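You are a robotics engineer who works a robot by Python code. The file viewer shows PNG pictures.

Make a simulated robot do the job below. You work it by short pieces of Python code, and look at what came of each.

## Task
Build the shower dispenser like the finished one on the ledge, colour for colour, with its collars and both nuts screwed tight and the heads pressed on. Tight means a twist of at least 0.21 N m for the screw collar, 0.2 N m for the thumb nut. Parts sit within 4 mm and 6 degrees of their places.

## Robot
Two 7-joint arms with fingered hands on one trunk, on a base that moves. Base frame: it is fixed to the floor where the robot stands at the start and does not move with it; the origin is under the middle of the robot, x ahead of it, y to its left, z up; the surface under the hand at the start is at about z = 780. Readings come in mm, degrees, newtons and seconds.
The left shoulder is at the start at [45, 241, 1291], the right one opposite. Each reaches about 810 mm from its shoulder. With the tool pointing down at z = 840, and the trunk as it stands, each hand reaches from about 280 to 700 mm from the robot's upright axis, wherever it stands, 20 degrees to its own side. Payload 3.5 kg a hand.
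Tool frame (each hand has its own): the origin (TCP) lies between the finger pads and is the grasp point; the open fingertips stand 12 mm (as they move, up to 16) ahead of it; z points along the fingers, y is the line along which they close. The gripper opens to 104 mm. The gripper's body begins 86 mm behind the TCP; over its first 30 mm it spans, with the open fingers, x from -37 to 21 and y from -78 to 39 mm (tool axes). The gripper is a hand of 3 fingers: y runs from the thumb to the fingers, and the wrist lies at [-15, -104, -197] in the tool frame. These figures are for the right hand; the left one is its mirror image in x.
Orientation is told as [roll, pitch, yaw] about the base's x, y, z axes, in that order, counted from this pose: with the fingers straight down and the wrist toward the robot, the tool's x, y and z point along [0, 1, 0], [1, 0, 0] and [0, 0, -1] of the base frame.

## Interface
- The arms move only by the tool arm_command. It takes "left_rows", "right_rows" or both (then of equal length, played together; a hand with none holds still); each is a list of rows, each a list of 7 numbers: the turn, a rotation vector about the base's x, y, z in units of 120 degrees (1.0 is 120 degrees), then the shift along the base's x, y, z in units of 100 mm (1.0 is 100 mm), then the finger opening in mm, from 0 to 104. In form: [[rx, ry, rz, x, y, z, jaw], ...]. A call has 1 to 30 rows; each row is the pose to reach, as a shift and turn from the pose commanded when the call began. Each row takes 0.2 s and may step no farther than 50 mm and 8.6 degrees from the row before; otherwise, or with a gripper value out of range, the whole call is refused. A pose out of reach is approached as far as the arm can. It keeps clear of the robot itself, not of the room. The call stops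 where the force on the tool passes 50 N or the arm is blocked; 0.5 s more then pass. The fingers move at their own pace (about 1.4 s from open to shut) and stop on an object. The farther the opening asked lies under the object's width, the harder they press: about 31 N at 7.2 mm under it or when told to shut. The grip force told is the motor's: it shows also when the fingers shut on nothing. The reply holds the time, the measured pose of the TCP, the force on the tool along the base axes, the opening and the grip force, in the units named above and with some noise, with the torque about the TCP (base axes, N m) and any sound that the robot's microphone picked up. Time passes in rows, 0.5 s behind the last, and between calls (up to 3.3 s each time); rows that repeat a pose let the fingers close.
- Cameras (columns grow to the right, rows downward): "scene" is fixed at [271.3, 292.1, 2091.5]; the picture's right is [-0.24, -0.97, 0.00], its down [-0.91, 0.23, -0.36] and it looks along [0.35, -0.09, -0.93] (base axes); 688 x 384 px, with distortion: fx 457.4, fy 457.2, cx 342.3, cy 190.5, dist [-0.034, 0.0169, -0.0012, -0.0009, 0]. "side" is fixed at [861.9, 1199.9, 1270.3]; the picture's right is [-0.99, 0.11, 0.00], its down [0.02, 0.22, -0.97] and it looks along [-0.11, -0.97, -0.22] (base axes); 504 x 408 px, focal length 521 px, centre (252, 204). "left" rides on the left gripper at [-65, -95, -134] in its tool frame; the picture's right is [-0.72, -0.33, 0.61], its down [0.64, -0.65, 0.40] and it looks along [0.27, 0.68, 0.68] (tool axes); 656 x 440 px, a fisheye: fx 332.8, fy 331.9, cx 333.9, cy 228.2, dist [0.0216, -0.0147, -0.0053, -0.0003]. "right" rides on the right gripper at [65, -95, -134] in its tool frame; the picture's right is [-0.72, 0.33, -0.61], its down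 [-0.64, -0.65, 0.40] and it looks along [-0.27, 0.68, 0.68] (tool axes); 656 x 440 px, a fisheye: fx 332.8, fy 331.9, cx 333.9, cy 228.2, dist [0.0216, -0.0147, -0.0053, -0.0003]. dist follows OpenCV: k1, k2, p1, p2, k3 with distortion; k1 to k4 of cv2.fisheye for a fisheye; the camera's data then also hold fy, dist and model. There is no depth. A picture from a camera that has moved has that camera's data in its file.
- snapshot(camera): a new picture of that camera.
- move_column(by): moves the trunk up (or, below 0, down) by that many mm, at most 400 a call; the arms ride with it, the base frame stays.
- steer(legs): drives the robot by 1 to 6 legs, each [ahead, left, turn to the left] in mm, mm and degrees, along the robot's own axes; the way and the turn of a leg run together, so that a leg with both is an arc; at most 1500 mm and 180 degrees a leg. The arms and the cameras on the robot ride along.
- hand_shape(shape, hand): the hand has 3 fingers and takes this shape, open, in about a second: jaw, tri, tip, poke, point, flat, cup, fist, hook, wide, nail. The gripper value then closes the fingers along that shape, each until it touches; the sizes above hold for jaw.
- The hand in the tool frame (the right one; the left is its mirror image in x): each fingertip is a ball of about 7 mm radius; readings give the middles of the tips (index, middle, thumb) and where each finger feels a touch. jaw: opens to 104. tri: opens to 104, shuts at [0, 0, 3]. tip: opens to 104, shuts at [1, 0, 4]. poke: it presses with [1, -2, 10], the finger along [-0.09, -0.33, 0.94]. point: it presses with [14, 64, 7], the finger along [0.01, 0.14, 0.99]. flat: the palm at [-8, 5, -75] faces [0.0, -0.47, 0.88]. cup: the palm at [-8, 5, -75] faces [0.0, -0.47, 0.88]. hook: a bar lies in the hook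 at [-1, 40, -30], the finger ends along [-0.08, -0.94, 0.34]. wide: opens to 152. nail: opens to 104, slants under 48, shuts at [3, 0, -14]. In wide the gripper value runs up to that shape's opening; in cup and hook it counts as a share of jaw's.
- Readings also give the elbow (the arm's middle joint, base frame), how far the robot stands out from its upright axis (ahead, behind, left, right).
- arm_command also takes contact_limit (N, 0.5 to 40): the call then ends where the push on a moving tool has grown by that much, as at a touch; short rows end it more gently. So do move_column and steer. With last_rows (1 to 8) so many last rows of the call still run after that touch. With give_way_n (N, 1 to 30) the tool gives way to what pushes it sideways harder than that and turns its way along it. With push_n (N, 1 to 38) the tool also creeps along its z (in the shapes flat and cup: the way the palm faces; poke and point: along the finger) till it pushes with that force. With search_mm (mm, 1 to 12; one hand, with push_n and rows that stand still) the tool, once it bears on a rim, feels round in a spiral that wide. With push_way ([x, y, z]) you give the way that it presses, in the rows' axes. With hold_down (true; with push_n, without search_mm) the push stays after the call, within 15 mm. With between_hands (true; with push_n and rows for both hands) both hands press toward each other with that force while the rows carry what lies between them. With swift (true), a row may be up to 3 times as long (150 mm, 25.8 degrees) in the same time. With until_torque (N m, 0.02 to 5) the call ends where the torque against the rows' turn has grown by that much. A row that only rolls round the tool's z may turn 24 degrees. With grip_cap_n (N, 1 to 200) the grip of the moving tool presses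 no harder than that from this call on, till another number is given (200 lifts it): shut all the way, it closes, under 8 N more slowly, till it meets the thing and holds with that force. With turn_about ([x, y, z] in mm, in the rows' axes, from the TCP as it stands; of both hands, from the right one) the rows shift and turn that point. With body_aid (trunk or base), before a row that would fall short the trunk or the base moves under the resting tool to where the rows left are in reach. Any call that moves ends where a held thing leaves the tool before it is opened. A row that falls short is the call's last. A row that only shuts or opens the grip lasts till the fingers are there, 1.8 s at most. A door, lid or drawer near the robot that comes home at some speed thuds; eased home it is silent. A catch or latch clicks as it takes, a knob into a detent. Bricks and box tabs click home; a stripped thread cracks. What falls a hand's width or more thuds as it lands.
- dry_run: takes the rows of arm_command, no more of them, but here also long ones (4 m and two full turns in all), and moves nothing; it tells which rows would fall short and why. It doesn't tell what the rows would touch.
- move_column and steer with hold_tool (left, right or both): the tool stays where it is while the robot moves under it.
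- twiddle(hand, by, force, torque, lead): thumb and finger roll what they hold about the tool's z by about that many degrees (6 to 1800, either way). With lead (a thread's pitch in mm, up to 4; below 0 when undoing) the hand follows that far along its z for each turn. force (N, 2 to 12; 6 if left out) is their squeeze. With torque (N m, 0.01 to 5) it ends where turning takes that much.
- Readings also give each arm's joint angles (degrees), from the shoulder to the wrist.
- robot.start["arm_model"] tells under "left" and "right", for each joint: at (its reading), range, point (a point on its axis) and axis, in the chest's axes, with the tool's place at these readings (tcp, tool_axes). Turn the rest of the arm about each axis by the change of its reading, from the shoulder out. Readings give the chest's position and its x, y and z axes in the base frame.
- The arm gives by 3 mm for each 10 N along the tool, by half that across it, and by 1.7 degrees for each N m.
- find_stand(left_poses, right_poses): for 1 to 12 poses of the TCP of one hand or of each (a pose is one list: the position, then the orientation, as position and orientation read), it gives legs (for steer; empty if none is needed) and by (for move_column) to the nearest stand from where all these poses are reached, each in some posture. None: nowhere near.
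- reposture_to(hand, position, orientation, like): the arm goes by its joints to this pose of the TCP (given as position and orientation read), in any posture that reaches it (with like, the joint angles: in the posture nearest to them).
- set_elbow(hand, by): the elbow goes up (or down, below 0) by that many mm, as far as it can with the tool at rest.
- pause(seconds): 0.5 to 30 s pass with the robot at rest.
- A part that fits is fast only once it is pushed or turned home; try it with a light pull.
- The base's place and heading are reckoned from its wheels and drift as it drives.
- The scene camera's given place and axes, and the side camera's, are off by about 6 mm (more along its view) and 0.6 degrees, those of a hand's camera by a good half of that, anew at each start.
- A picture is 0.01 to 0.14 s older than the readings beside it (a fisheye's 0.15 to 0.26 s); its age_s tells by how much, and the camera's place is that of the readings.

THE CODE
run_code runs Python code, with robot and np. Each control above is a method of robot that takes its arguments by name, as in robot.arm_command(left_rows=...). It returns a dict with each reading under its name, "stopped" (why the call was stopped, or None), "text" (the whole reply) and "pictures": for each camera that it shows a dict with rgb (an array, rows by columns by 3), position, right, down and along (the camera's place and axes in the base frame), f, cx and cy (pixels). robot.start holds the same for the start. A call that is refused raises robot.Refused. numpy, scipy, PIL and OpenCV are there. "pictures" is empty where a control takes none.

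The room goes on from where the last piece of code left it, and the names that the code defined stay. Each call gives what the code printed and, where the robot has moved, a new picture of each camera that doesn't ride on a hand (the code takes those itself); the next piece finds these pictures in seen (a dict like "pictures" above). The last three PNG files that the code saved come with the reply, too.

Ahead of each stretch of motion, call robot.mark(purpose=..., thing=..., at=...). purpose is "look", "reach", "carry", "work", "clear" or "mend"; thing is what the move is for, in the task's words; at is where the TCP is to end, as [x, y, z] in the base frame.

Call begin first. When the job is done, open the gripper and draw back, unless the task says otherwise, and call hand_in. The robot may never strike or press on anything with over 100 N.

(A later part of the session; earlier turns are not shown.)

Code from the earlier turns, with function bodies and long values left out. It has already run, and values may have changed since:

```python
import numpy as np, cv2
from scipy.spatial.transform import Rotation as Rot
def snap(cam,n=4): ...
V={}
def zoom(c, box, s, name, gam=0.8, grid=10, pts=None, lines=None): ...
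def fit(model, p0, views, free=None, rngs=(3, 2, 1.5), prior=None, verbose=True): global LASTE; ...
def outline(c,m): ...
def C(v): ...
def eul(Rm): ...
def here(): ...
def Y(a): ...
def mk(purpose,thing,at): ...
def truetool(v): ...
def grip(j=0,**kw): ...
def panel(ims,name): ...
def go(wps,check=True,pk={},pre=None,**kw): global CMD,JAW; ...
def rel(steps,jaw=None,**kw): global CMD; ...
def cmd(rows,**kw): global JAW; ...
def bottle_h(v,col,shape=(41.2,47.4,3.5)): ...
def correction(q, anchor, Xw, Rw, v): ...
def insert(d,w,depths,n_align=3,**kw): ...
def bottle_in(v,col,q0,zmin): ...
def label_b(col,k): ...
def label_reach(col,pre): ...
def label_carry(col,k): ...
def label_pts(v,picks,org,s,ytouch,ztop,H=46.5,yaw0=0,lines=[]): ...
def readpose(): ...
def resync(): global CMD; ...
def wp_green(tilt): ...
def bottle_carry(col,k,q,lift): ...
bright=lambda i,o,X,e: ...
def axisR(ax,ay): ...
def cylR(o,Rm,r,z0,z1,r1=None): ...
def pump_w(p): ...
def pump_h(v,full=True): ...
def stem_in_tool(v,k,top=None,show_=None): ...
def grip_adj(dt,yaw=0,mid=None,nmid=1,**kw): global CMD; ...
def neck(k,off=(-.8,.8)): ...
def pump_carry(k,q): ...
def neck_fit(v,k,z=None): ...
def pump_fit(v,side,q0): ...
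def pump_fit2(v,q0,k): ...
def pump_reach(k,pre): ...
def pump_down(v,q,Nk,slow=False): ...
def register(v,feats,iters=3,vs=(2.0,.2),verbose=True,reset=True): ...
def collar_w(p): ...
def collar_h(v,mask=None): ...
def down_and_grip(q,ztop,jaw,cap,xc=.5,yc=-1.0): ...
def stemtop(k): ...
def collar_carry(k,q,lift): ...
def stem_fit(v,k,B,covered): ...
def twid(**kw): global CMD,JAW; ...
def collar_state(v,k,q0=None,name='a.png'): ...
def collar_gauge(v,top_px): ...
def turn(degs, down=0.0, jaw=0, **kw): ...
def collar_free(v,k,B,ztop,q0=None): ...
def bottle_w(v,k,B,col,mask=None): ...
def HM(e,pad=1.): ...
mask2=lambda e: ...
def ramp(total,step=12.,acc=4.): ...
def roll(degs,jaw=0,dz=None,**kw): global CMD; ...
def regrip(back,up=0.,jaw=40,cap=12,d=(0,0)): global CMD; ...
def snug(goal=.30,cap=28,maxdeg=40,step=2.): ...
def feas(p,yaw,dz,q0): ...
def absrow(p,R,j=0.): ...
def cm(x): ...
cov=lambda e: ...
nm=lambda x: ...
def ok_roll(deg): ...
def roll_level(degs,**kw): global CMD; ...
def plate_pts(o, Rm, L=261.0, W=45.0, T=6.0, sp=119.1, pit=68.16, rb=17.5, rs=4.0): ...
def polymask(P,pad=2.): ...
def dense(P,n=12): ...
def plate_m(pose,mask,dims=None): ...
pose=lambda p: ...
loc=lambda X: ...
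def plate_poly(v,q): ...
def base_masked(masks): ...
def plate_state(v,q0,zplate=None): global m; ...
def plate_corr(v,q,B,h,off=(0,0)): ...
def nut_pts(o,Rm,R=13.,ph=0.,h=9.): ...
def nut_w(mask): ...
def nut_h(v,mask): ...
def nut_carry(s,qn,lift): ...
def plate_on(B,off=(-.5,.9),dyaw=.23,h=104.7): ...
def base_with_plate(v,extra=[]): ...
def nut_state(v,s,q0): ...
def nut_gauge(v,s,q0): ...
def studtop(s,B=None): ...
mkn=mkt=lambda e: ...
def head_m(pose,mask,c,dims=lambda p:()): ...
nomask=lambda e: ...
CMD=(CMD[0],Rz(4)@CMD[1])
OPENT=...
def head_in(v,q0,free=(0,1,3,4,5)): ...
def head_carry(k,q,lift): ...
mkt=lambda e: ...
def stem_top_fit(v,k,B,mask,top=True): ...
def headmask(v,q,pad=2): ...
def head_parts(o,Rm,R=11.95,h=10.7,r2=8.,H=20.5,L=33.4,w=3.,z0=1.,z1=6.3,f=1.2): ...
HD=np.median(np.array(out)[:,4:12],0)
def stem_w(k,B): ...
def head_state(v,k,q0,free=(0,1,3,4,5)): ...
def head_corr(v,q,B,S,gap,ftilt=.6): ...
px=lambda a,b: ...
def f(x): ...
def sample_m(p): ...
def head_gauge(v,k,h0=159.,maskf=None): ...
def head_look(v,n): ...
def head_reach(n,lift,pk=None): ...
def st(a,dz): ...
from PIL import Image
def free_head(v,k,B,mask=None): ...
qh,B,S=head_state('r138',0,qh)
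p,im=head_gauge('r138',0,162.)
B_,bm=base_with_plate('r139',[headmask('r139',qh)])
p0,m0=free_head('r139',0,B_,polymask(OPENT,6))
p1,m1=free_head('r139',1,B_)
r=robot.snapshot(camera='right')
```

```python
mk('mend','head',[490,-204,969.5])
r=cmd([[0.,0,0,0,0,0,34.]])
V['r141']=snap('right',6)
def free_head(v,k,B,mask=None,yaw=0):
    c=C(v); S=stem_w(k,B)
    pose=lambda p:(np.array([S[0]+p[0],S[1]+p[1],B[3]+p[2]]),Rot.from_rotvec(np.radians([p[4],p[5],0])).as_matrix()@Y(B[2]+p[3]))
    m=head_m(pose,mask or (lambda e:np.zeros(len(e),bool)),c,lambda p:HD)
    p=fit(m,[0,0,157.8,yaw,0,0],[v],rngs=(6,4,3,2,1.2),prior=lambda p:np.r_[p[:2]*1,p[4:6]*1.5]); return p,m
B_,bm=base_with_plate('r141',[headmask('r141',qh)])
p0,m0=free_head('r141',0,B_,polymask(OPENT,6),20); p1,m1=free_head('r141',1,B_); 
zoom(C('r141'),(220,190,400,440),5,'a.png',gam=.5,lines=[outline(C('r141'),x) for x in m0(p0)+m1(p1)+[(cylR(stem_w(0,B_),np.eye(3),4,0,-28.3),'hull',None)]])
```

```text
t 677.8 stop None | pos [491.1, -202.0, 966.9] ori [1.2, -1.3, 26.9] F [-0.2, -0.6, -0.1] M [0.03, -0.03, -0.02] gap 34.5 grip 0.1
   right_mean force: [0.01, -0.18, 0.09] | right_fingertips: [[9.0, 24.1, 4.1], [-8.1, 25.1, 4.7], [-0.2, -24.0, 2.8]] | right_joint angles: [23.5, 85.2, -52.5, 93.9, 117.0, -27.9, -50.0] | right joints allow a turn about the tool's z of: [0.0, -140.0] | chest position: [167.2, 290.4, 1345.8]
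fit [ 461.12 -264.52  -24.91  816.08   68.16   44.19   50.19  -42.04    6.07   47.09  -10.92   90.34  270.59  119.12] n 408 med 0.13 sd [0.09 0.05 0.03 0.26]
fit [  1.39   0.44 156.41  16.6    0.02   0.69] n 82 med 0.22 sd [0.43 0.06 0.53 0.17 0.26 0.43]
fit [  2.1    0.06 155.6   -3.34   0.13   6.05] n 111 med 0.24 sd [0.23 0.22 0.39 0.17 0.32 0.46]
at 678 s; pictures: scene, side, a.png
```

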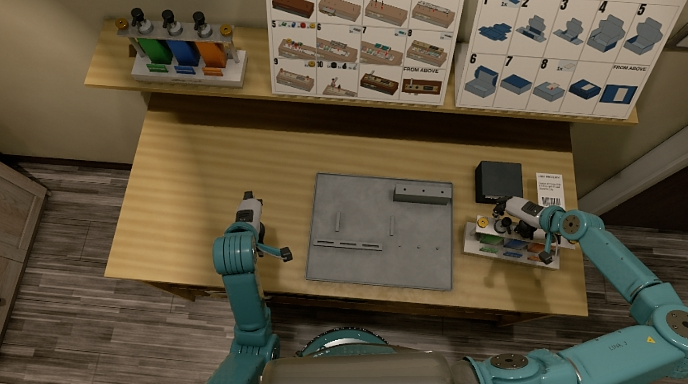

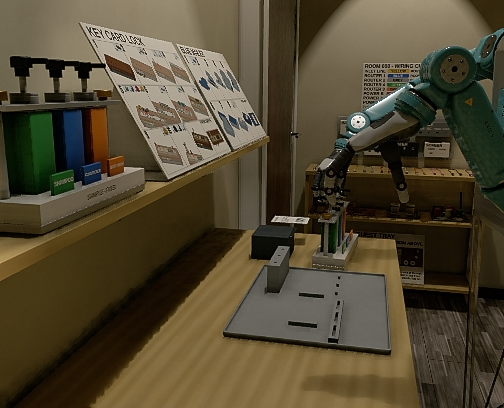

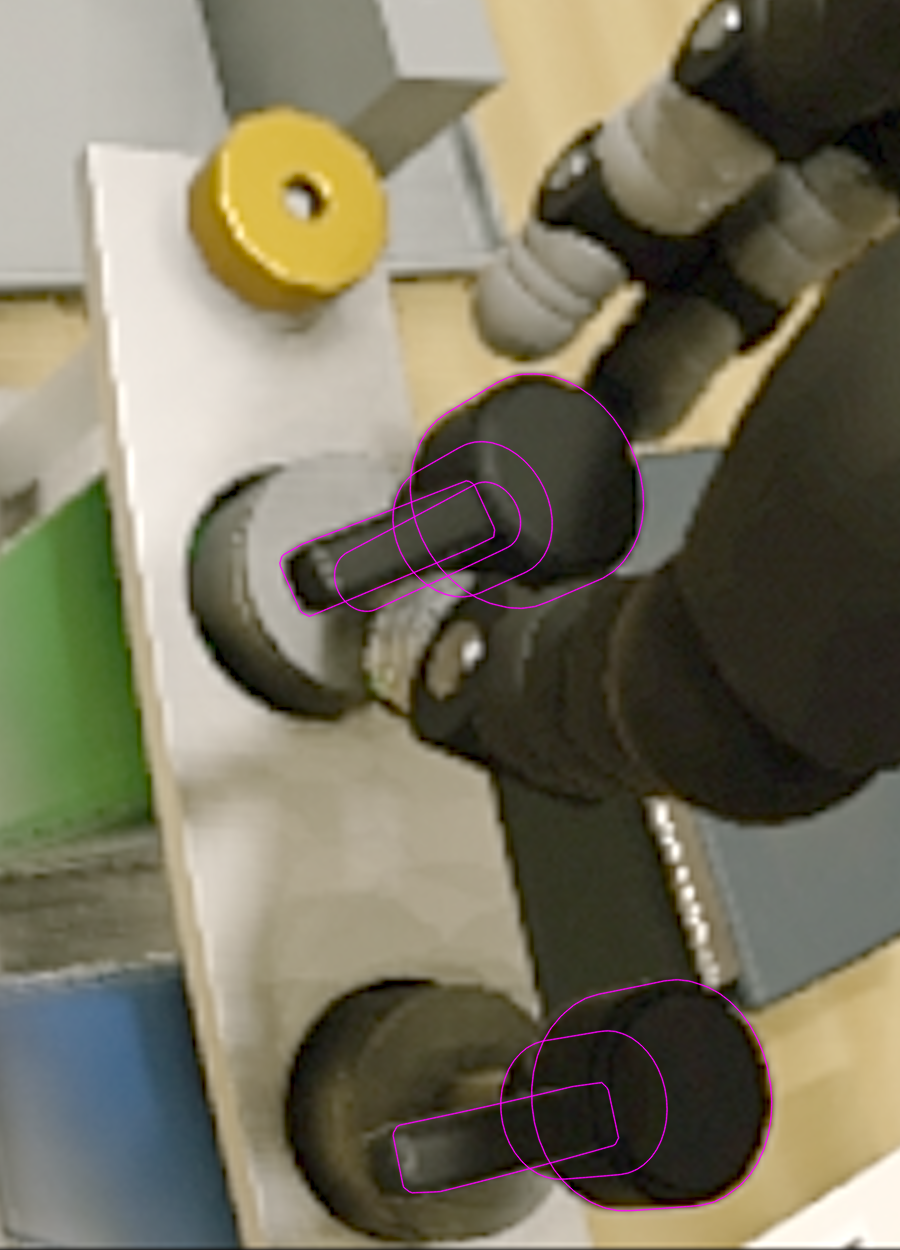

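```python
tp_,tR=truetool('r141'); S=stem_w(0,B_)
top=np.array([S[0]+0.1,S[1]+.5,B_[3]+158.0]); print('head top in tool',(top-tp_)@tR, eul(tR))
Rn=Y(B_[2]+16.6+53); tn=top-Rn@np.array([0.8,1.2,-3.0]); d=tn-tp_; w=np.degrees(Rot.from_matrix(Rn@tR.T).as_rotvec()); print(d,w)
rows=[[float(x) for x in np.r_[w*a/120,d*a/100,34.]] for a in (.2,.55,.87,1,1,1)]
print(robot.dry_run(right_rows=rows+[[float(x) for x in np.r_[(w+[0,0,-a])/120,d/100,34.]] for a in (7,14,22)])['text'])
```

```text
head top in tool [ 0.16 -0.49 -7.12] [ 1.1  -1.3  26.81]
[-0.88 -1.68  4.11] [-1.66  0.41 17.86]
every row is in reach
right fingertips at the last pose, as now bent (base frame): [[508.0, -186.0, 967.0], [515.0, -203.0, 967.0], [467.0, -213.0, 968.0]]
at 678 s; pictures: scene, side
```

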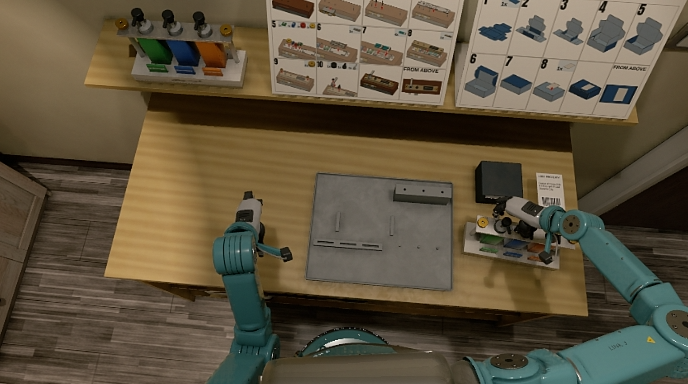

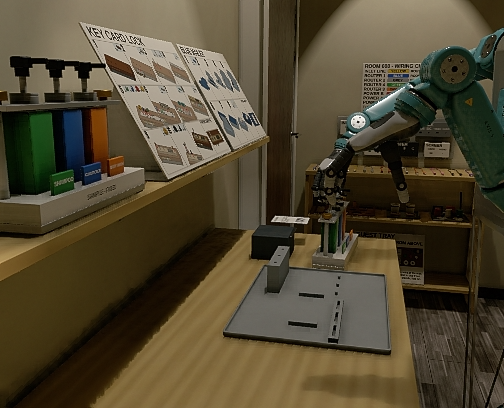

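```python
r=rel([np.r_[d*a,w*a] for a in (.2,.55,.87,1,1,1)],jaw=34.,contact_limit=3)
V['r142']=snap('right',6)
B_,bm=base_with_plate('r142',[headmask('r142',np.array([.8,1.2,-3,0,0,53.]))])
p0,m0=free_head('r142',0,B_,polymask(OPENT,6),16.6)
tp_,tR=truetool('r142'); S=stem_w(0,B_); top=np.array([S[0]+p0[0],S[1]+p0[1],B_[3]+p0[2]])
cpos=C('r142')['position']; u=(top-cpos); top=cpos+u*(B_[3]+157.9-cpos[2])/u[2]
print('top - stem',top-S,'head top in tool',(top-tp_)@tR, eul(tR))
zoom(C('r142'),(220,190,400,440),5,'a.png',gam=.5,lines=[outline(C('r142'),x) for x in m0(p0)])
```

```text
t 679.2 stop None | pos [488.6, -205.1, 971.3] ori [-0.1, 0.0, 45.1] F [-0.4, -0.1, 1.0] M [0.02, 0.03, -0.01] gap 34.6 grip 0.0
   right_mean force: [0.29, 0.1, 0.15] | right_fingertips: [[7.7, 25.0, 3.9], [-8.1, 25.1, 4.7], [0.2, -24.8, 2.2]] | right_joint angles: [25.9, 80.7, -48.5, 86.1, 121.5, -45.2, -71.1] | right joints allow a turn about the tool's z of: [20.0, -130.0] | chest position: [167.1, 290.4, 1345.8]
   at [ 489.37 -204.68  971.76] [-0.02 -0.2  45.1 ]
fit [ 461.65 -264.54  -24.83  816.7    68.16   44.19   50.19  -42.04    6.07   47.09  -10.92   90.34  270.59  119.12] n 424 med 0.16 sd [0.07 0.06 0.03 0.23]
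fit [  0.9    0.73 156.85  17.15  -0.04   1.83] n 116 med 0.14 sd [0.31 0.09 0.4  0.19 0.26 0.39]
top - stem [-0.02  0.52 13.6 ] head top in tool [ 0.24  2.11 -2.83] [-0.02 -0.2  45.1 ]
at 679 s; pictures: scene, side, a.png
```

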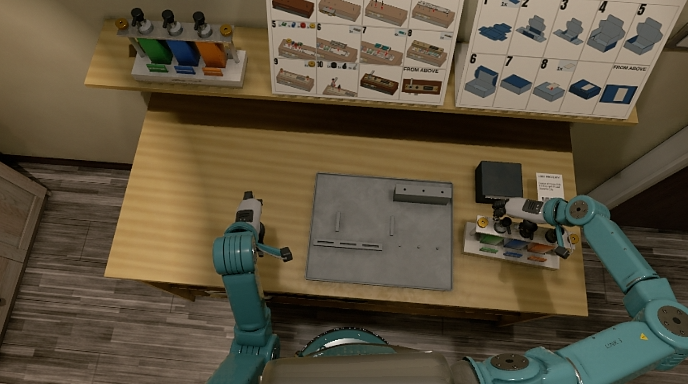

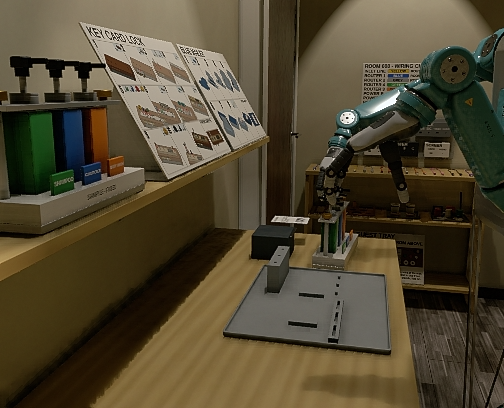

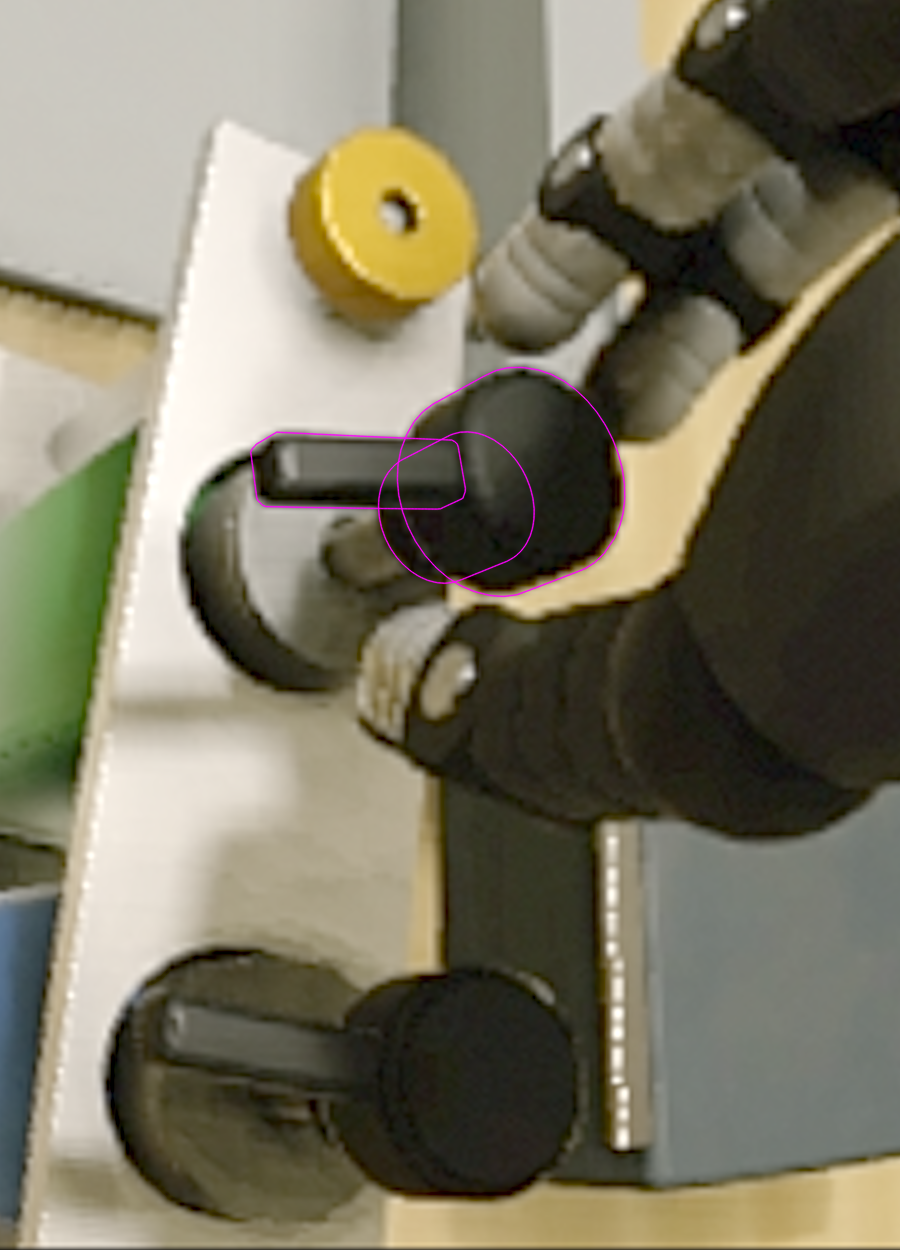

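```python
r=grip(0,grip_cap_n=22)
V['r143']=snap('right',6)
qh,B,S=head_state('r143',0,np.array([.6,1.6,-3,0,0,52.])); print(qh)
p,im=head_gauge('r143',0,158.) if False else (None,None)
```

```text
t 680.7 stop None | pos [488.7, -204.9, 971.0] ori [0.0, 0.0, 45.0] F [0.4, 1.0, 0.2] M [0.01, 0.01, 0.02] gap 17.2 grip 16.3
   right_mean force: [0.2, 0.49, 0.24] | right_fingertips: [[9.1, 15.3, 4.6], [-9.5, 14.3, 2.5], [-0.1, -16.2, 2.1]] | right_touch: [[7.1, 11.0, 3.9], [-6.1, 9.1, 2.6], [0.0, -10.7, 2.1]] | right_joint angles: [25.9, 80.7, -48.5, 86.1, 121.5, -45.1, -71.0] | right joints allow a turn about the tool's z of: [20.0, -130.0] | chest position: [167.2, 290.5, 1345.8]
fit [ 0.65  1.3  -3.    2.58 -0.89 51.41] n 79 med 0.15 sd [0.1  0.14 0.58 1.13 0.28]
fit [ 461.67 -264.17  -24.78  816.8    68.16   44.19   50.19  -42.04    6.07   47.09  -10.92   90.34  270.59  119.12] n 434 med 0.19 sd [0.08 0.06 0.03 0.24]
socket mouth - stem tip [-1.58 -0.63 -8.53] head ori vs base [-1.69  1.75 18.36] top over base 157.7
[ 0.65  1.3  -3.    2.58 -0.89 51.41]
at 681 s; pictures: scene, side, a.png
```

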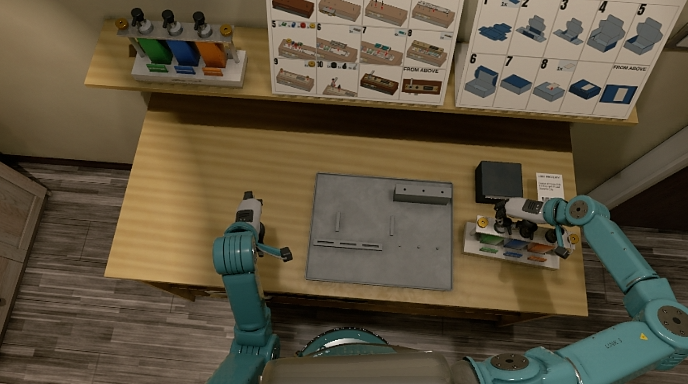

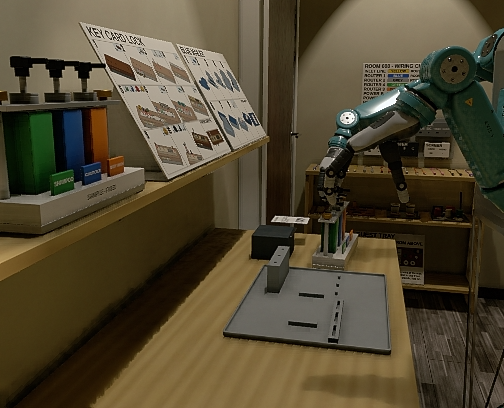

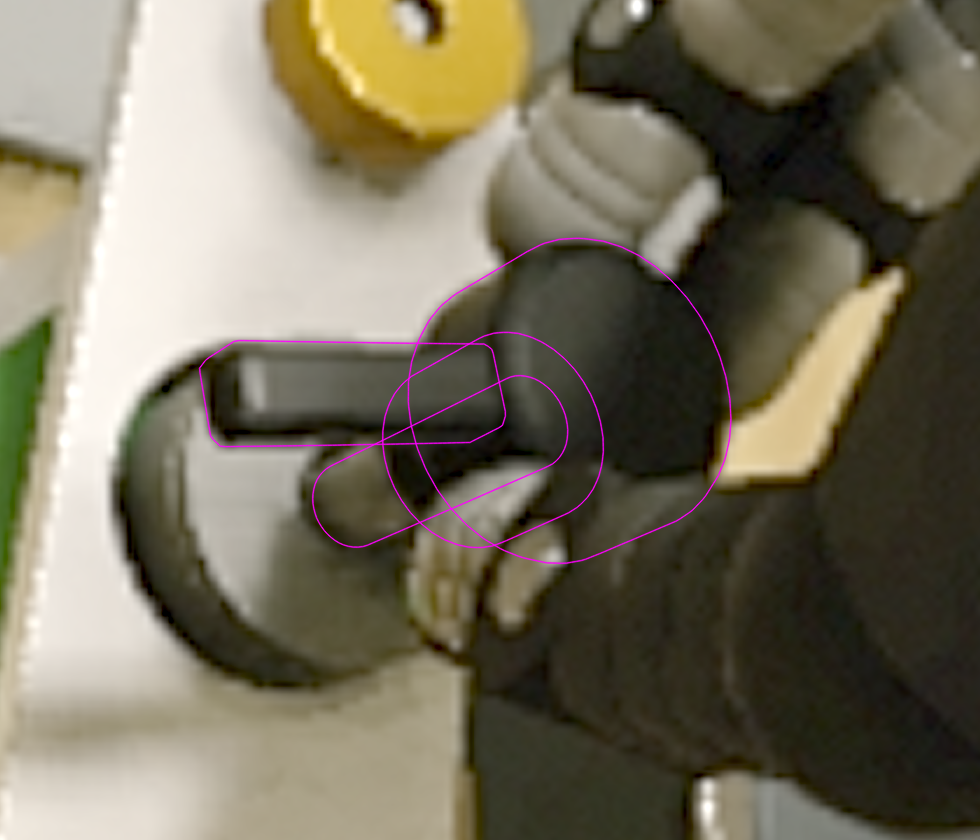

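```python
r=rel([np.r_[0.4*min(1,(i+1)/2),0.2*min(1,(i+1)/2),-(i+1)*1.1] for i in range(9)],contact_limit=13,grip_cap_n=27)
V['r144']=snap('right',6)
qh,B,S=head_state('r144',0,qh); print(qh)
```

```text
t 682.9 stop stopped in row 8 (right hand): the force on the tool changed by as much as was asked; the commanded pose now lies on the row's line, as far along as the tool got | pos [489.8, -202.4, 970.4] ori [-0.4, -0.3, 44.8] F [-0.5, 0.7, 2.1] M [0.02, -0.01, -0.02] gap 13.0 grip 27.3
   right_fingertips: [[10.7, 13.8, 4.3], [-9.2, 13.2, 3.1], [-0.1, -16.2, 2.1]] | right_touch: [[7.7, 11.4, 4.4], [-5.7, 8.9, 2.2], [1.1, -11.3, 3.1]] | right_joint angles: [25.7, 80.5, -48.3, 86.0, 121.4, -44.7, -71.1] | right joints allow a turn about the tool's z of: [20.0, -130.0] | chest position: [166.9, 290.8, 1345.8]
   at [ 489.69 -205.47  970.15] [-0.25 -0.34 44.78]
fit [ 1.04  1.05 -3.    2.95 -1.16 50.84] n 84 med 0.15 sd [0.1  0.13 0.51 1.   0.24]
fit [ 459.85 -265.37  -24.83  816.39   68.16   44.19   50.19  -42.04    6.07   47.09  -10.92   90.34  270.59  119.12] n 424 med 0.17 sd [0.08 0.06 0.03 0.24]
socket mouth - stem tip [ 0.   -0.15 -9.53] head ori vs base [-2.1   1.7  18.74] top over base 156.7
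[ 1.04  1.05 -3.    2.95 -1.16 50.84]
at 683 s; pictures: scene, side, a.png
```

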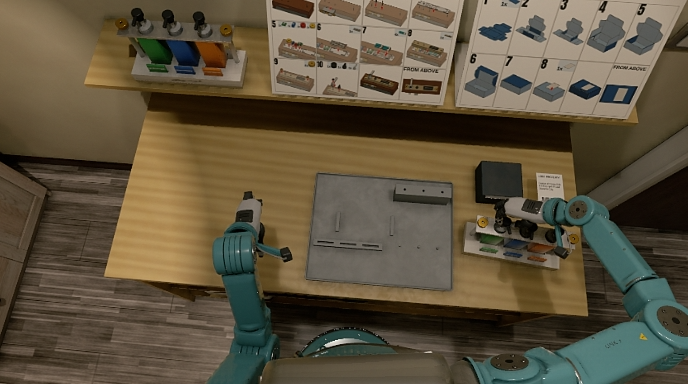

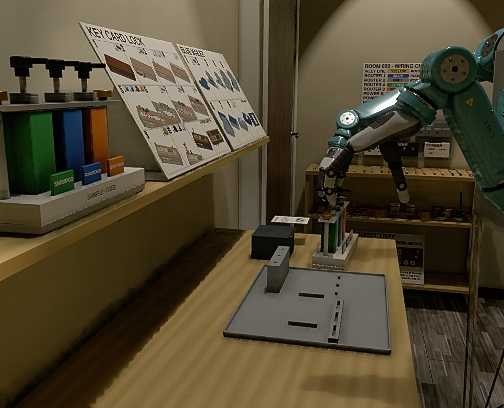

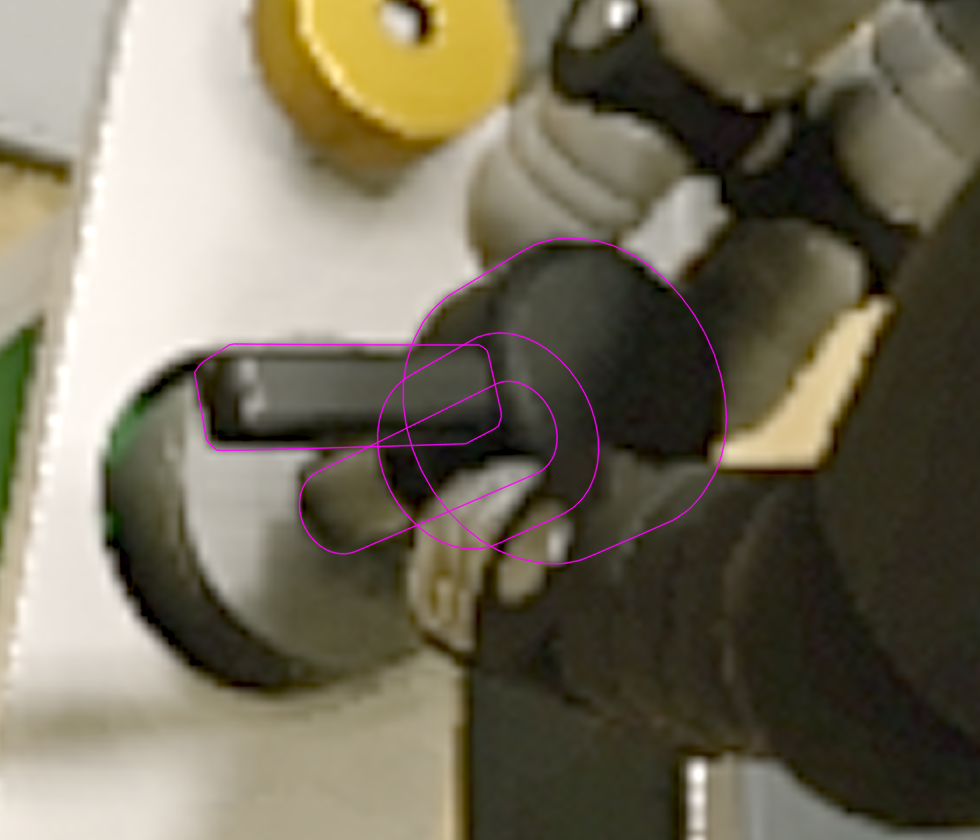

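```python
Rm=here()[1]; c_=Rm@np.array([1.2,1.3,0])
r=rel([st(a,z) for a,z in ((-2,.3),(-6,.5),(-11,.5),(-16,.5),(-19.3,.5),(-20.5,.5),(-20.5,.5),(-20.5,.5))],until_torque=0.2)
V['r145']=snap('right',6)
qh,B,S=head_state('r145',0,qh-[0,0,0,0,0,3]); print(qh)
```

```text
t 684.7 stop None | pos [490.1, -204.1, 970.6] ori [-0.1, -0.4, 24.2] F [0.4, 0.1, 3.3] M [0.03, -0.01, 0.09] gap 13.0 grip 26.9
   right_mean force: [0.05, 0.48, 2.65] | right_fingertips: [[8.1, 15.3, 4.9], [-9.2, 13.2, 3.1], [-0.1, -16.2, 2.1]] | right_touch: [[7.4, 10.9, 3.7], [-7.6, 10.9, 2.6], [0.7, -11.1, 3.3]] | right_joint angles: [22.8, 86.6, -52.2, 96.8, 109.6, -25.6, -40.8] | right joints allow a turn about the tool's z of: [0.0, -150.0] | chest position: [167.1, 290.6, 1345.8]
   at [ 488.99 -203.58  971.25] [-0.14 -0.42 24.43]
fit [ 0.92  1.   -3.    3.32 -3.68 51.93] n 87 med 0.18 sd [0.14 0.16 0.66 1.3  0.31]
fit [ 460.88 -264.    -24.79  816.7    68.16   44.19   50.19  -42.04    6.07   47.09  -10.92   90.34  270.59  119.12] n 425 med 0.13 sd [0.09 0.05 0.03 0.27]
socket mouth - stem tip [-1.49 -0.67 -8.68] head ori vs base [-4.36  0.96 -2.79] top over base 157.6
[ 0.92  1.   -3.    3.32 -3.68 51.93]
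at 685 s; pictures: scene, side, a.png
```

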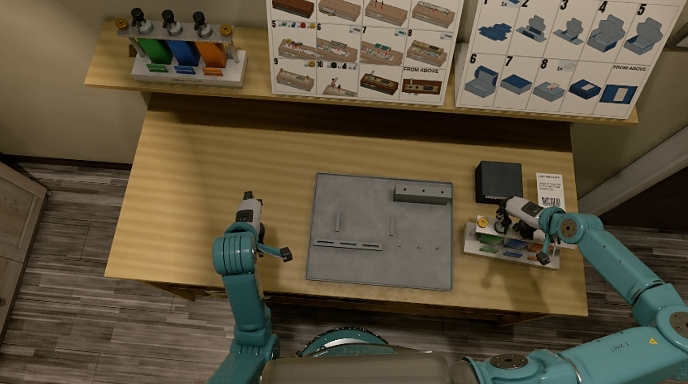

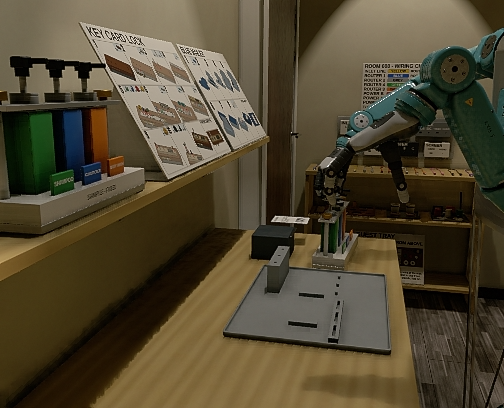

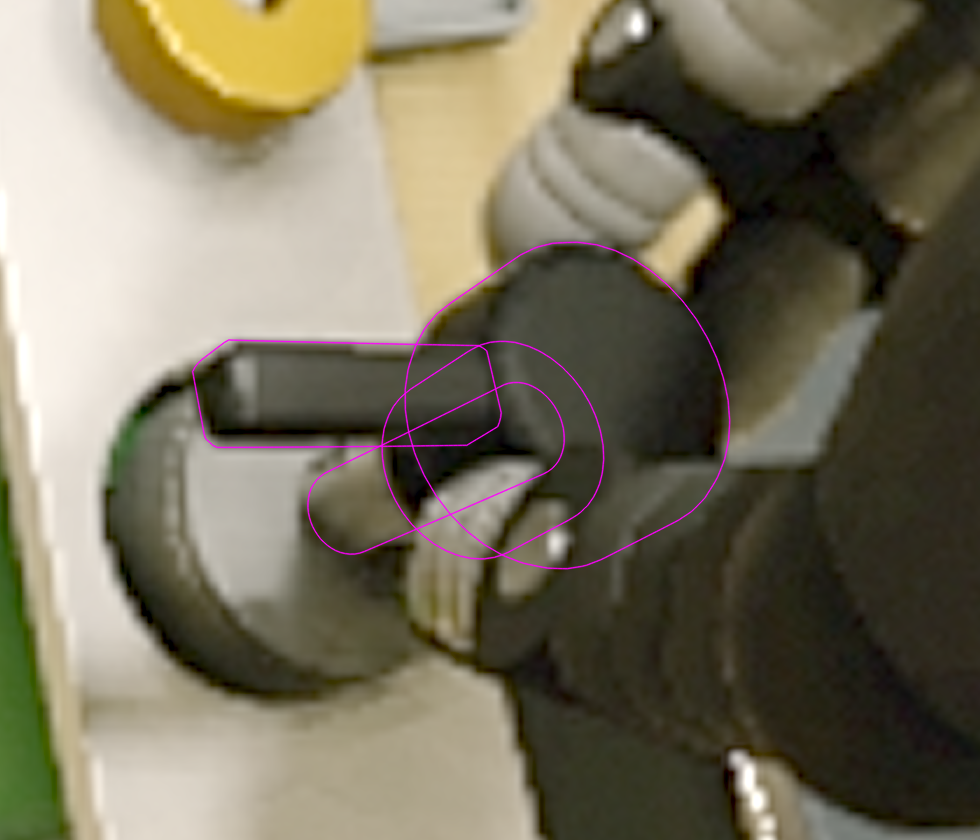

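```python
Rm=here()[1]; c_=Rm@np.array([1.2,1.3,0])
r=rel([st(a,z) for a,z in ((1.5,.3),(3.5,.5),(4.3,.5),(4.3,.5),(4.3,.5))],until_torque=0.25)
V['r146']=snap('right',6)
qh,B,S=head_state('r146',0,qh); print(qh)
p,im=head_gauge('r146',0,158.); print(p)
```

```text
t 685.8 stop None | pos [490.3, -203.9, 970.9] ori [-0.1, -0.4, 28.6] F [0.3, 0.5, -0.3] M [0.0, 0.0, 0.02] gap 13.0 grip 26.9
   right_mean force: [-0.3, 0.61, -0.1] | right_fingertips: [[8.1, 15.3, 4.9], [-9.2, 12.1, 3.2], [1.3, -16.1, 3.5]] | right_touch: [[5.8, 10.6, 4.0], [-7.1, 9.7, 3.2], [1.3, -11.6, 3.7]] | right_joint angles: [22.8, 85.6, -51.0, 94.6, 114.7, -29.3, -49.6] | right joints allow a turn about the tool's z of: [0.0, -150.0] | chest position: [167.2, 290.4, 1345.8]
   at [ 489.81 -204.4   970.45] [ 0.   -0.33 28.66]
fit [ 0.92  0.66 -3.    2.6  -1.46 54.25] n 90 med 0.21 sd [0.12 0.17 0.61 1.25 0.31]
fit [ 461.27 -265.21  -24.76  815.48   68.16   44.19   50.19  -42.04    6.07   47.09  -10.92   90.34  270.59  119.12] n 421 med 0.13 sd [0.08 0.05 0.03 0.25]
socket mouth - stem tip [-1.15  0.38 -8.3 ] head ori vs base [-2.13  1.39 -0.87] top over base 158.0
[ 0.92  0.66 -3.    2.6  -1.46 54.25]
fit [ 461.27 -265.21  -24.76  815.48   68.16   44.19   50.19  -42.04    6.07   47.09  -10.92   90.34  270.59  119.12] n 421 med 0.13 sd [0.08 0.05 0.03 0.25]
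fit [ -0.01   0.67 157.49  -1.19  -0.09   1.46] n 89 med 0.2 sd [0.13 0.09 0.19 0.26 0.31 0.48]
[ -0.01   0.67 157.49  -1.19  -0.09   1.46]
at 686 s; pictures: scene, side, a.png
```

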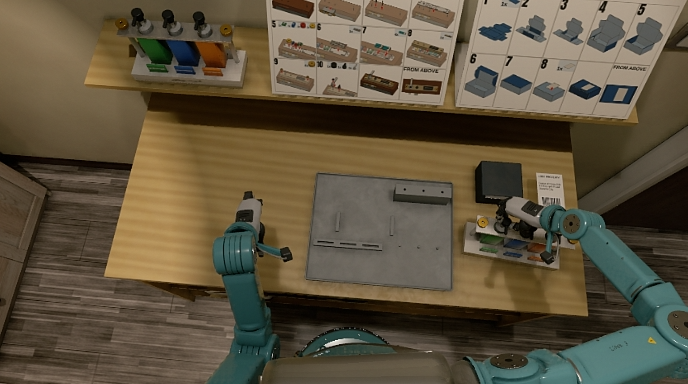

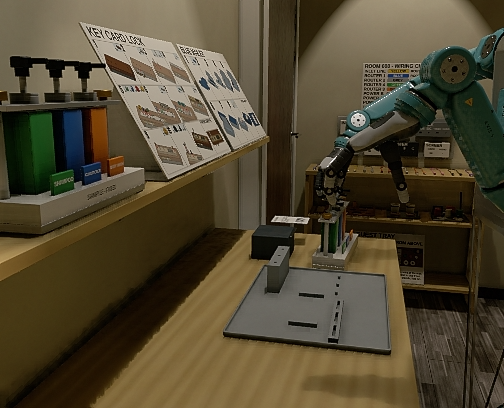

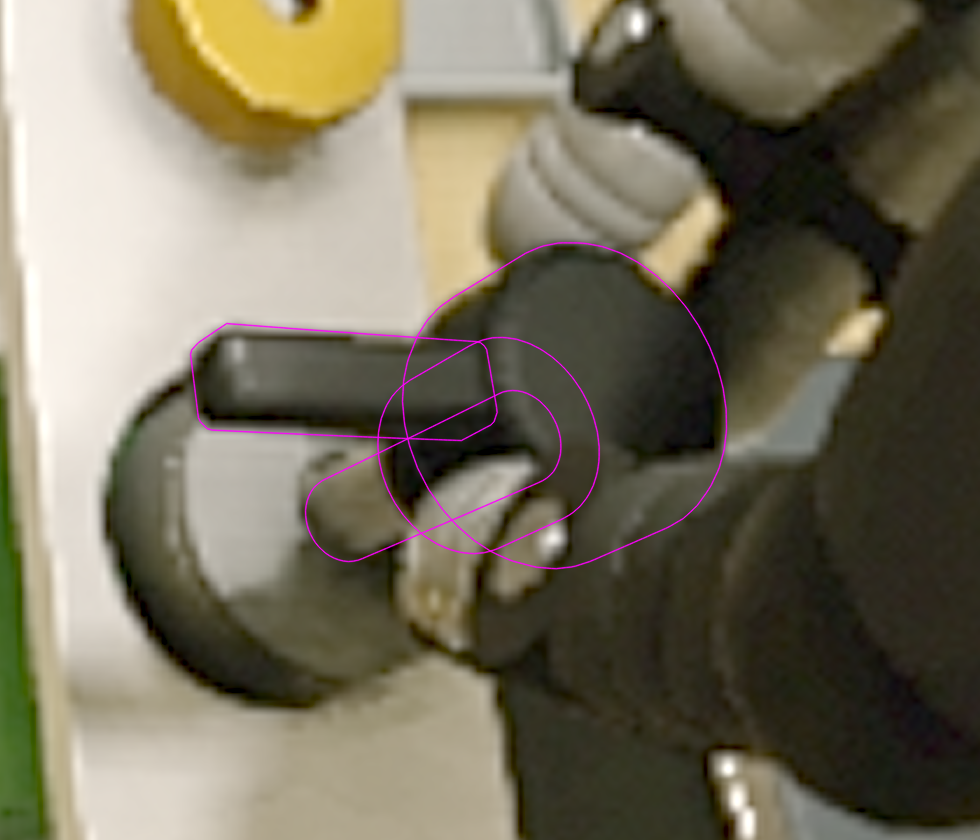

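```python
resync(); mk('clear','head',CMD[0]+[0,0,40]); r=cmd([[0.,0,0,0,0,0,38.]])
V['r147']=snap('right',6)
B_,bm=base_with_plate('r147',[headmask('r147',qh)])
def free_head2(v,k,B,mask=None,yaw=0,tw=4.,lw=1.5):
    c=C(v); S=stem_w(k,B)
    pose=lambda p:(np.array([S[0]+p[0],S[1]+p[1],B[3]+p[2]]),Rot.from_rotvec(np.radians([p[4],p[5],0])).as_matrix()@Y(B[2]+p[3]))
    m=head_m(pose,mask or (lambda e:np.zeros(len(e),bool)),c,lambda p:HD)
    p=fit(m,[0,0,157.8,yaw,0,0],[v],free=[0,1,2,3],rngs=(4,3,2,1.2),prior=lambda p:np.r_[p[:2]*lw]); return p,m
p0,m0=free_head2('r147',0,B_,polymask(OPENT,6)); p1,m1=free_head2('r147',1,B_); 
zoom(C('r147'),(220,190,400,440),5,'a.png',gam=.5,lines=[outline(C('r147'),x) for x in m0(p0)+m1(p1)])
```

```text
t 687.2 stop None | pos [490.2, -204.1, 970.9] ori [-0.1, -0.4, 28.6] F [-0.6, 0.5, 0.3] M [-0.03, 0.0, -0.02] gap 38.2 grip 0.0
   right_mean force: [0.07, -0.02, 0.12] | right_fingertips: [[9.2, 25.9, 4.6], [-8.6, 25.7, 4.1], [-0.3, -26.7, 2.5]] | right_joint angles: [22.8, 85.6, -51.0, 94.6, 114.6, -29.2, -49.5] | right joints allow a turn about the tool's z of: [0.0, -150.0] | chest position: [167.2, 290.4, 1345.8]
fit [ 461.16 -264.75  -24.9   815.28   68.16   44.19   50.19  -42.04    6.07   47.09  -10.92   90.34  270.59  119.12] n 422 med 0.14 sd [0.08 0.05 0.03 0.26]
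fit [  0.93   0.68 156.68  -0.57   0.     0.  ] n 108 med 0.19 sd [0.29 0.06 0.34 0.18]
fit [  0.2    0.83 157.24  -2.69   0.     0.  ] n 113 med 0.17 sd [0.18 0.16 0.3  0.16]
at 687 s; pictures: scene, side, a.png
```

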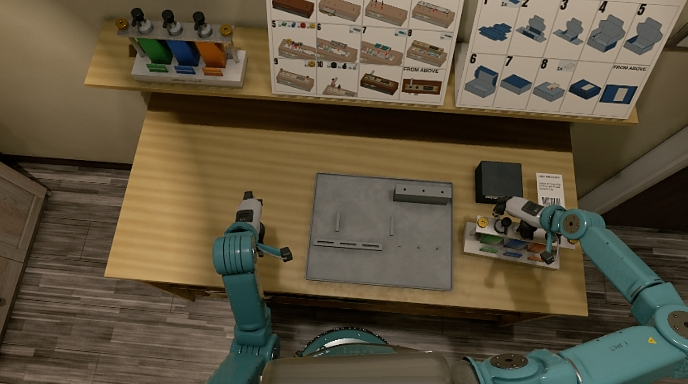

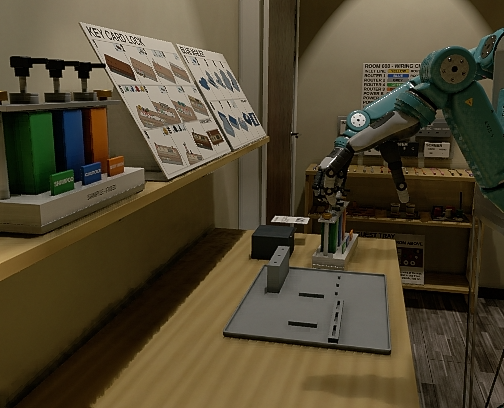

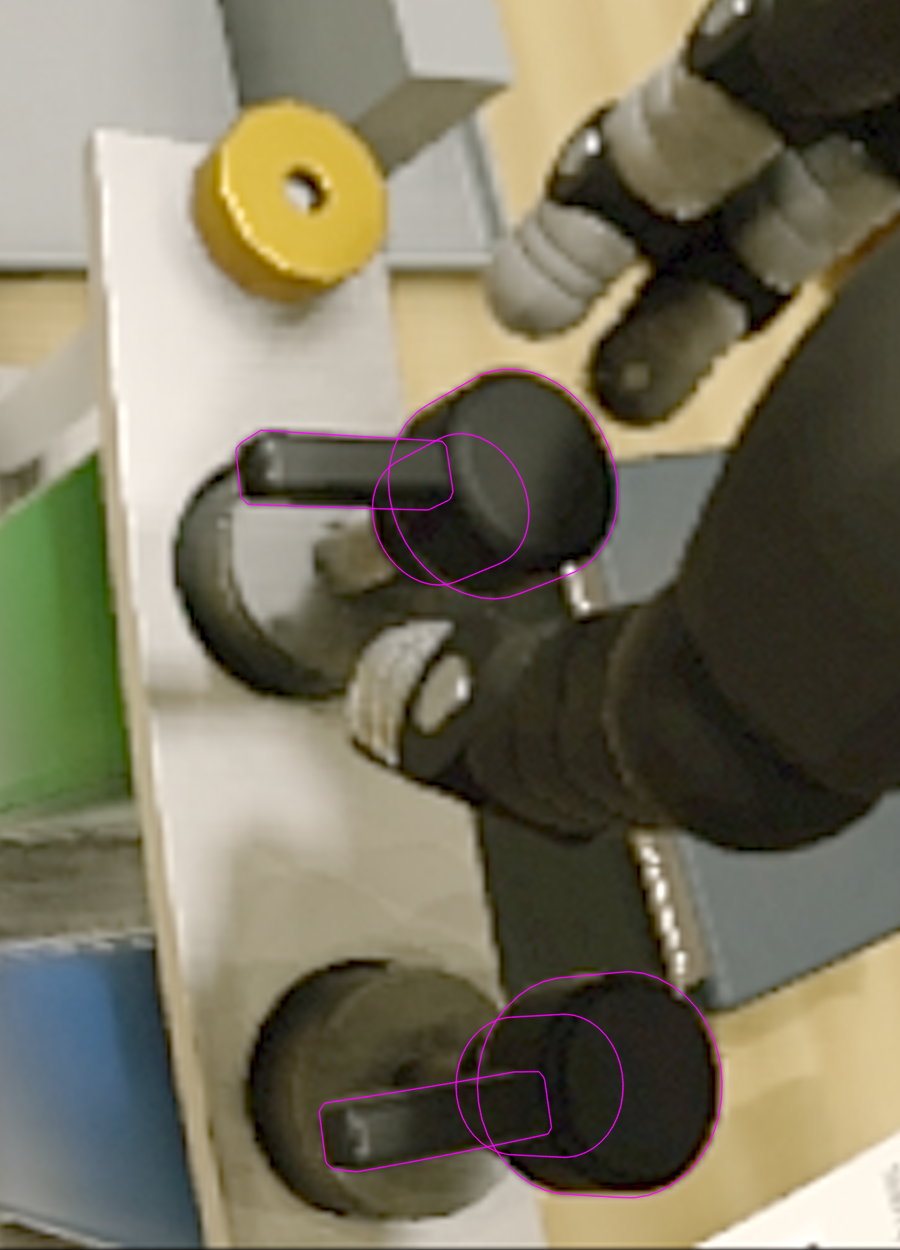

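```python
tp=np.array([410.,-215,1075]); mk('clear','head',tp)
r=go([(CMD[0]+[0,0,45],Y(28.5),44),(tp,Y(28),104)],pk=dict(v=36,w=6,acc=9,blend=[20],hold=3))
V['r148']=snap('right',6); V['s148']=snap('side',6); V['c148']=snap('scene',6)
zoom(C('r148'),(100,100,500,440),2.6,'a.png',gam=.7)
zoom(V['c148'],(440,190,610,290),6,'b.png',gam=.7)
zoom(V['c148'],(95,0,265,100),6,'c.png',gam=.7)
```

```text
t 689.5 stop None | pos [410.5, -214.4, 1076.0] ori [0.0, 0.1, 28.1] F [0.1, 0.7, -0.3] M [0.01, -0.02, 0.05] gap 96.7 grip 0.1
   right_mean force: [-0.29, -0.02, 0.34] | right_fingertips: [[9.6, 57.3, 3.1], [-8.3, 58.6, 3.6], [0.7, -58.3, 1.3]] | right_joint angles: [33.3, 112.2, -64.0, 112.5, 139.1, -28.4, -63.5] | right joints allow a turn about the tool's z of: [60.0, -160.0] | chest position: [167.2, 290.5, 1345.8]
   at [ 409.47 -214.58 1075.23] [ 0.11 -0.03 28.13] err [-0.53  0.42  0.23] 11 rows
at 691 s; pictures: scene, side, a.png, b.png, c.png
```

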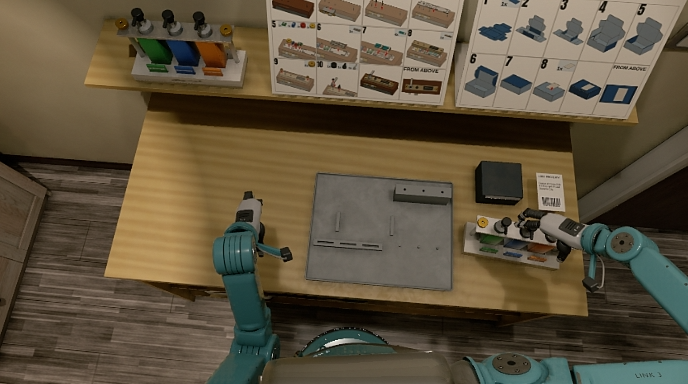

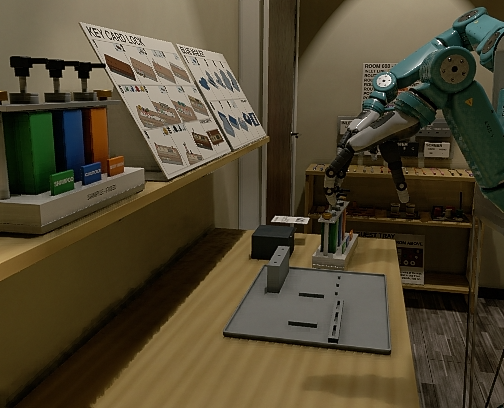

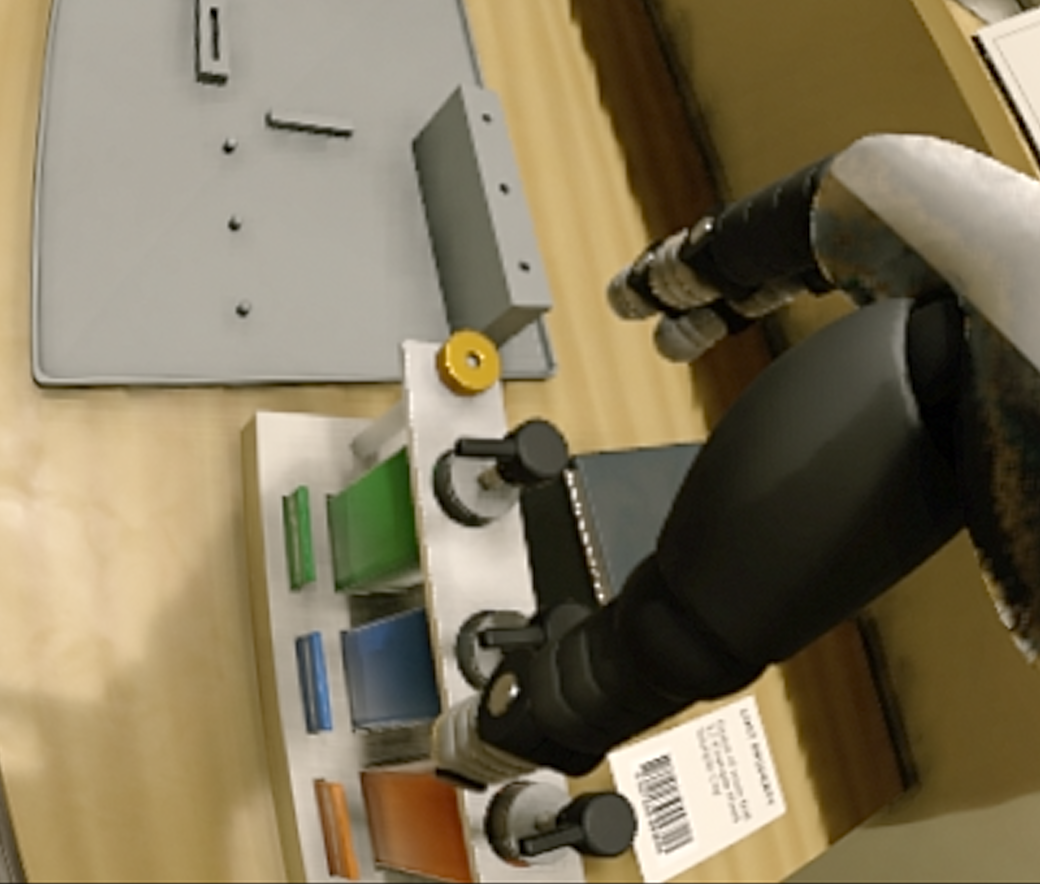

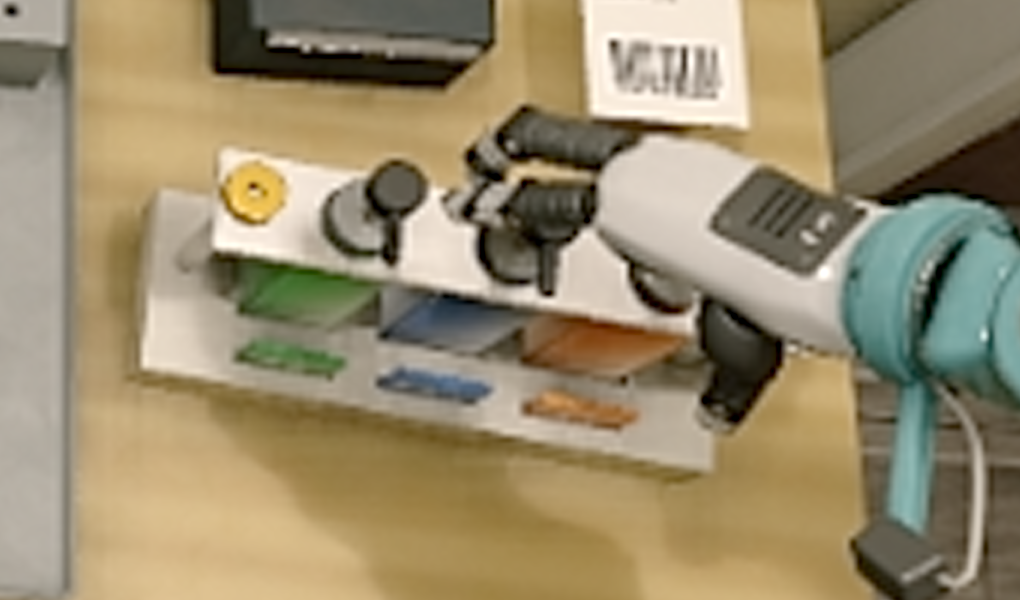

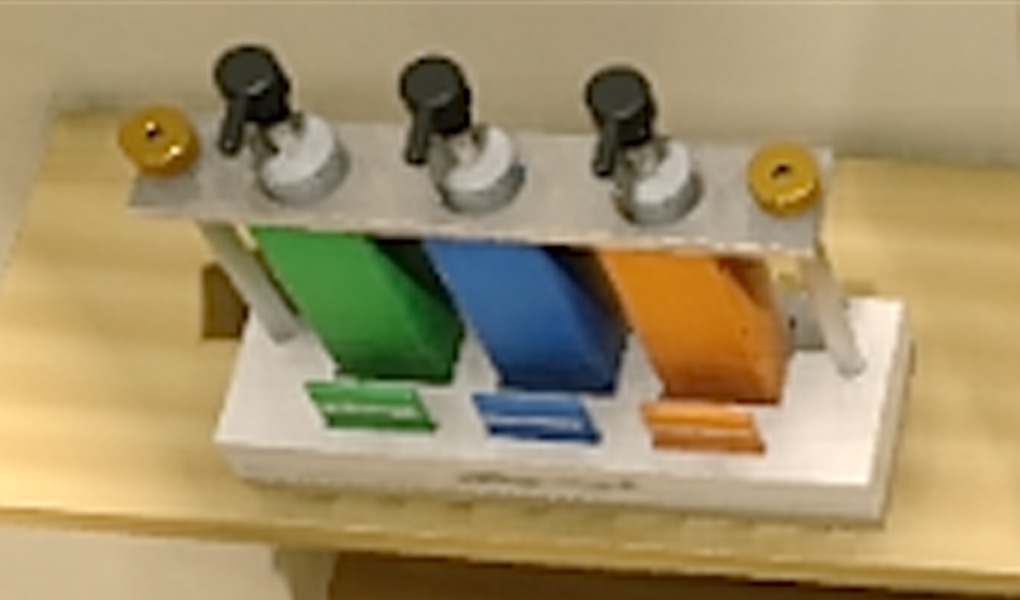

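```python
V['l148']=snap('left',8)
a=zoom(C('r148'),(180,270,280,440),5,None,gam=.8); a=np.ascontiguousarray(np.rot90(a,1))
Image.fromarray(a).save('a.png')
b1=zoom(V['s148'],(300,185,375,280),9,None,gam=.6); b2=zoom(V['s148'],(0,45,150,235),4.5,None,gam=.7); panel([b1,b2],'b.png')
zoom(V['l148'],(0,0,655,439),1.5,'c.png',gam=.7)
B_,bm=base_with_plate('r148',[polymask(np.array([[265,370],[330,330],[420,200],[655,150],[655,440],[330,400],[280,405]],np.float32),2)])
for k in (0,2): p,m=free_head2('r148',k,B_)
```

```text
fit [ 460.23 -264.2   -24.73  816.31   68.16   44.19   50.19  -42.04    6.07   47.09  -10.92   90.34  270.59  119.12] n 355 med 0.15 sd [0.17 0.07 0.04 0.43]
fit [  0.1    0.65 156.8   -0.84   0.     0.  ] n 67 med 0.15 sd [0.32 0.12 0.43 0.4 ]
fit [  1.49  -0.12 155.41   0.45   0.     0.  ] n 77 med 0.16 sd [0.37 0.3  0.61 0.28]
at 693 s; pictures: a.png, b.png, c.png
```

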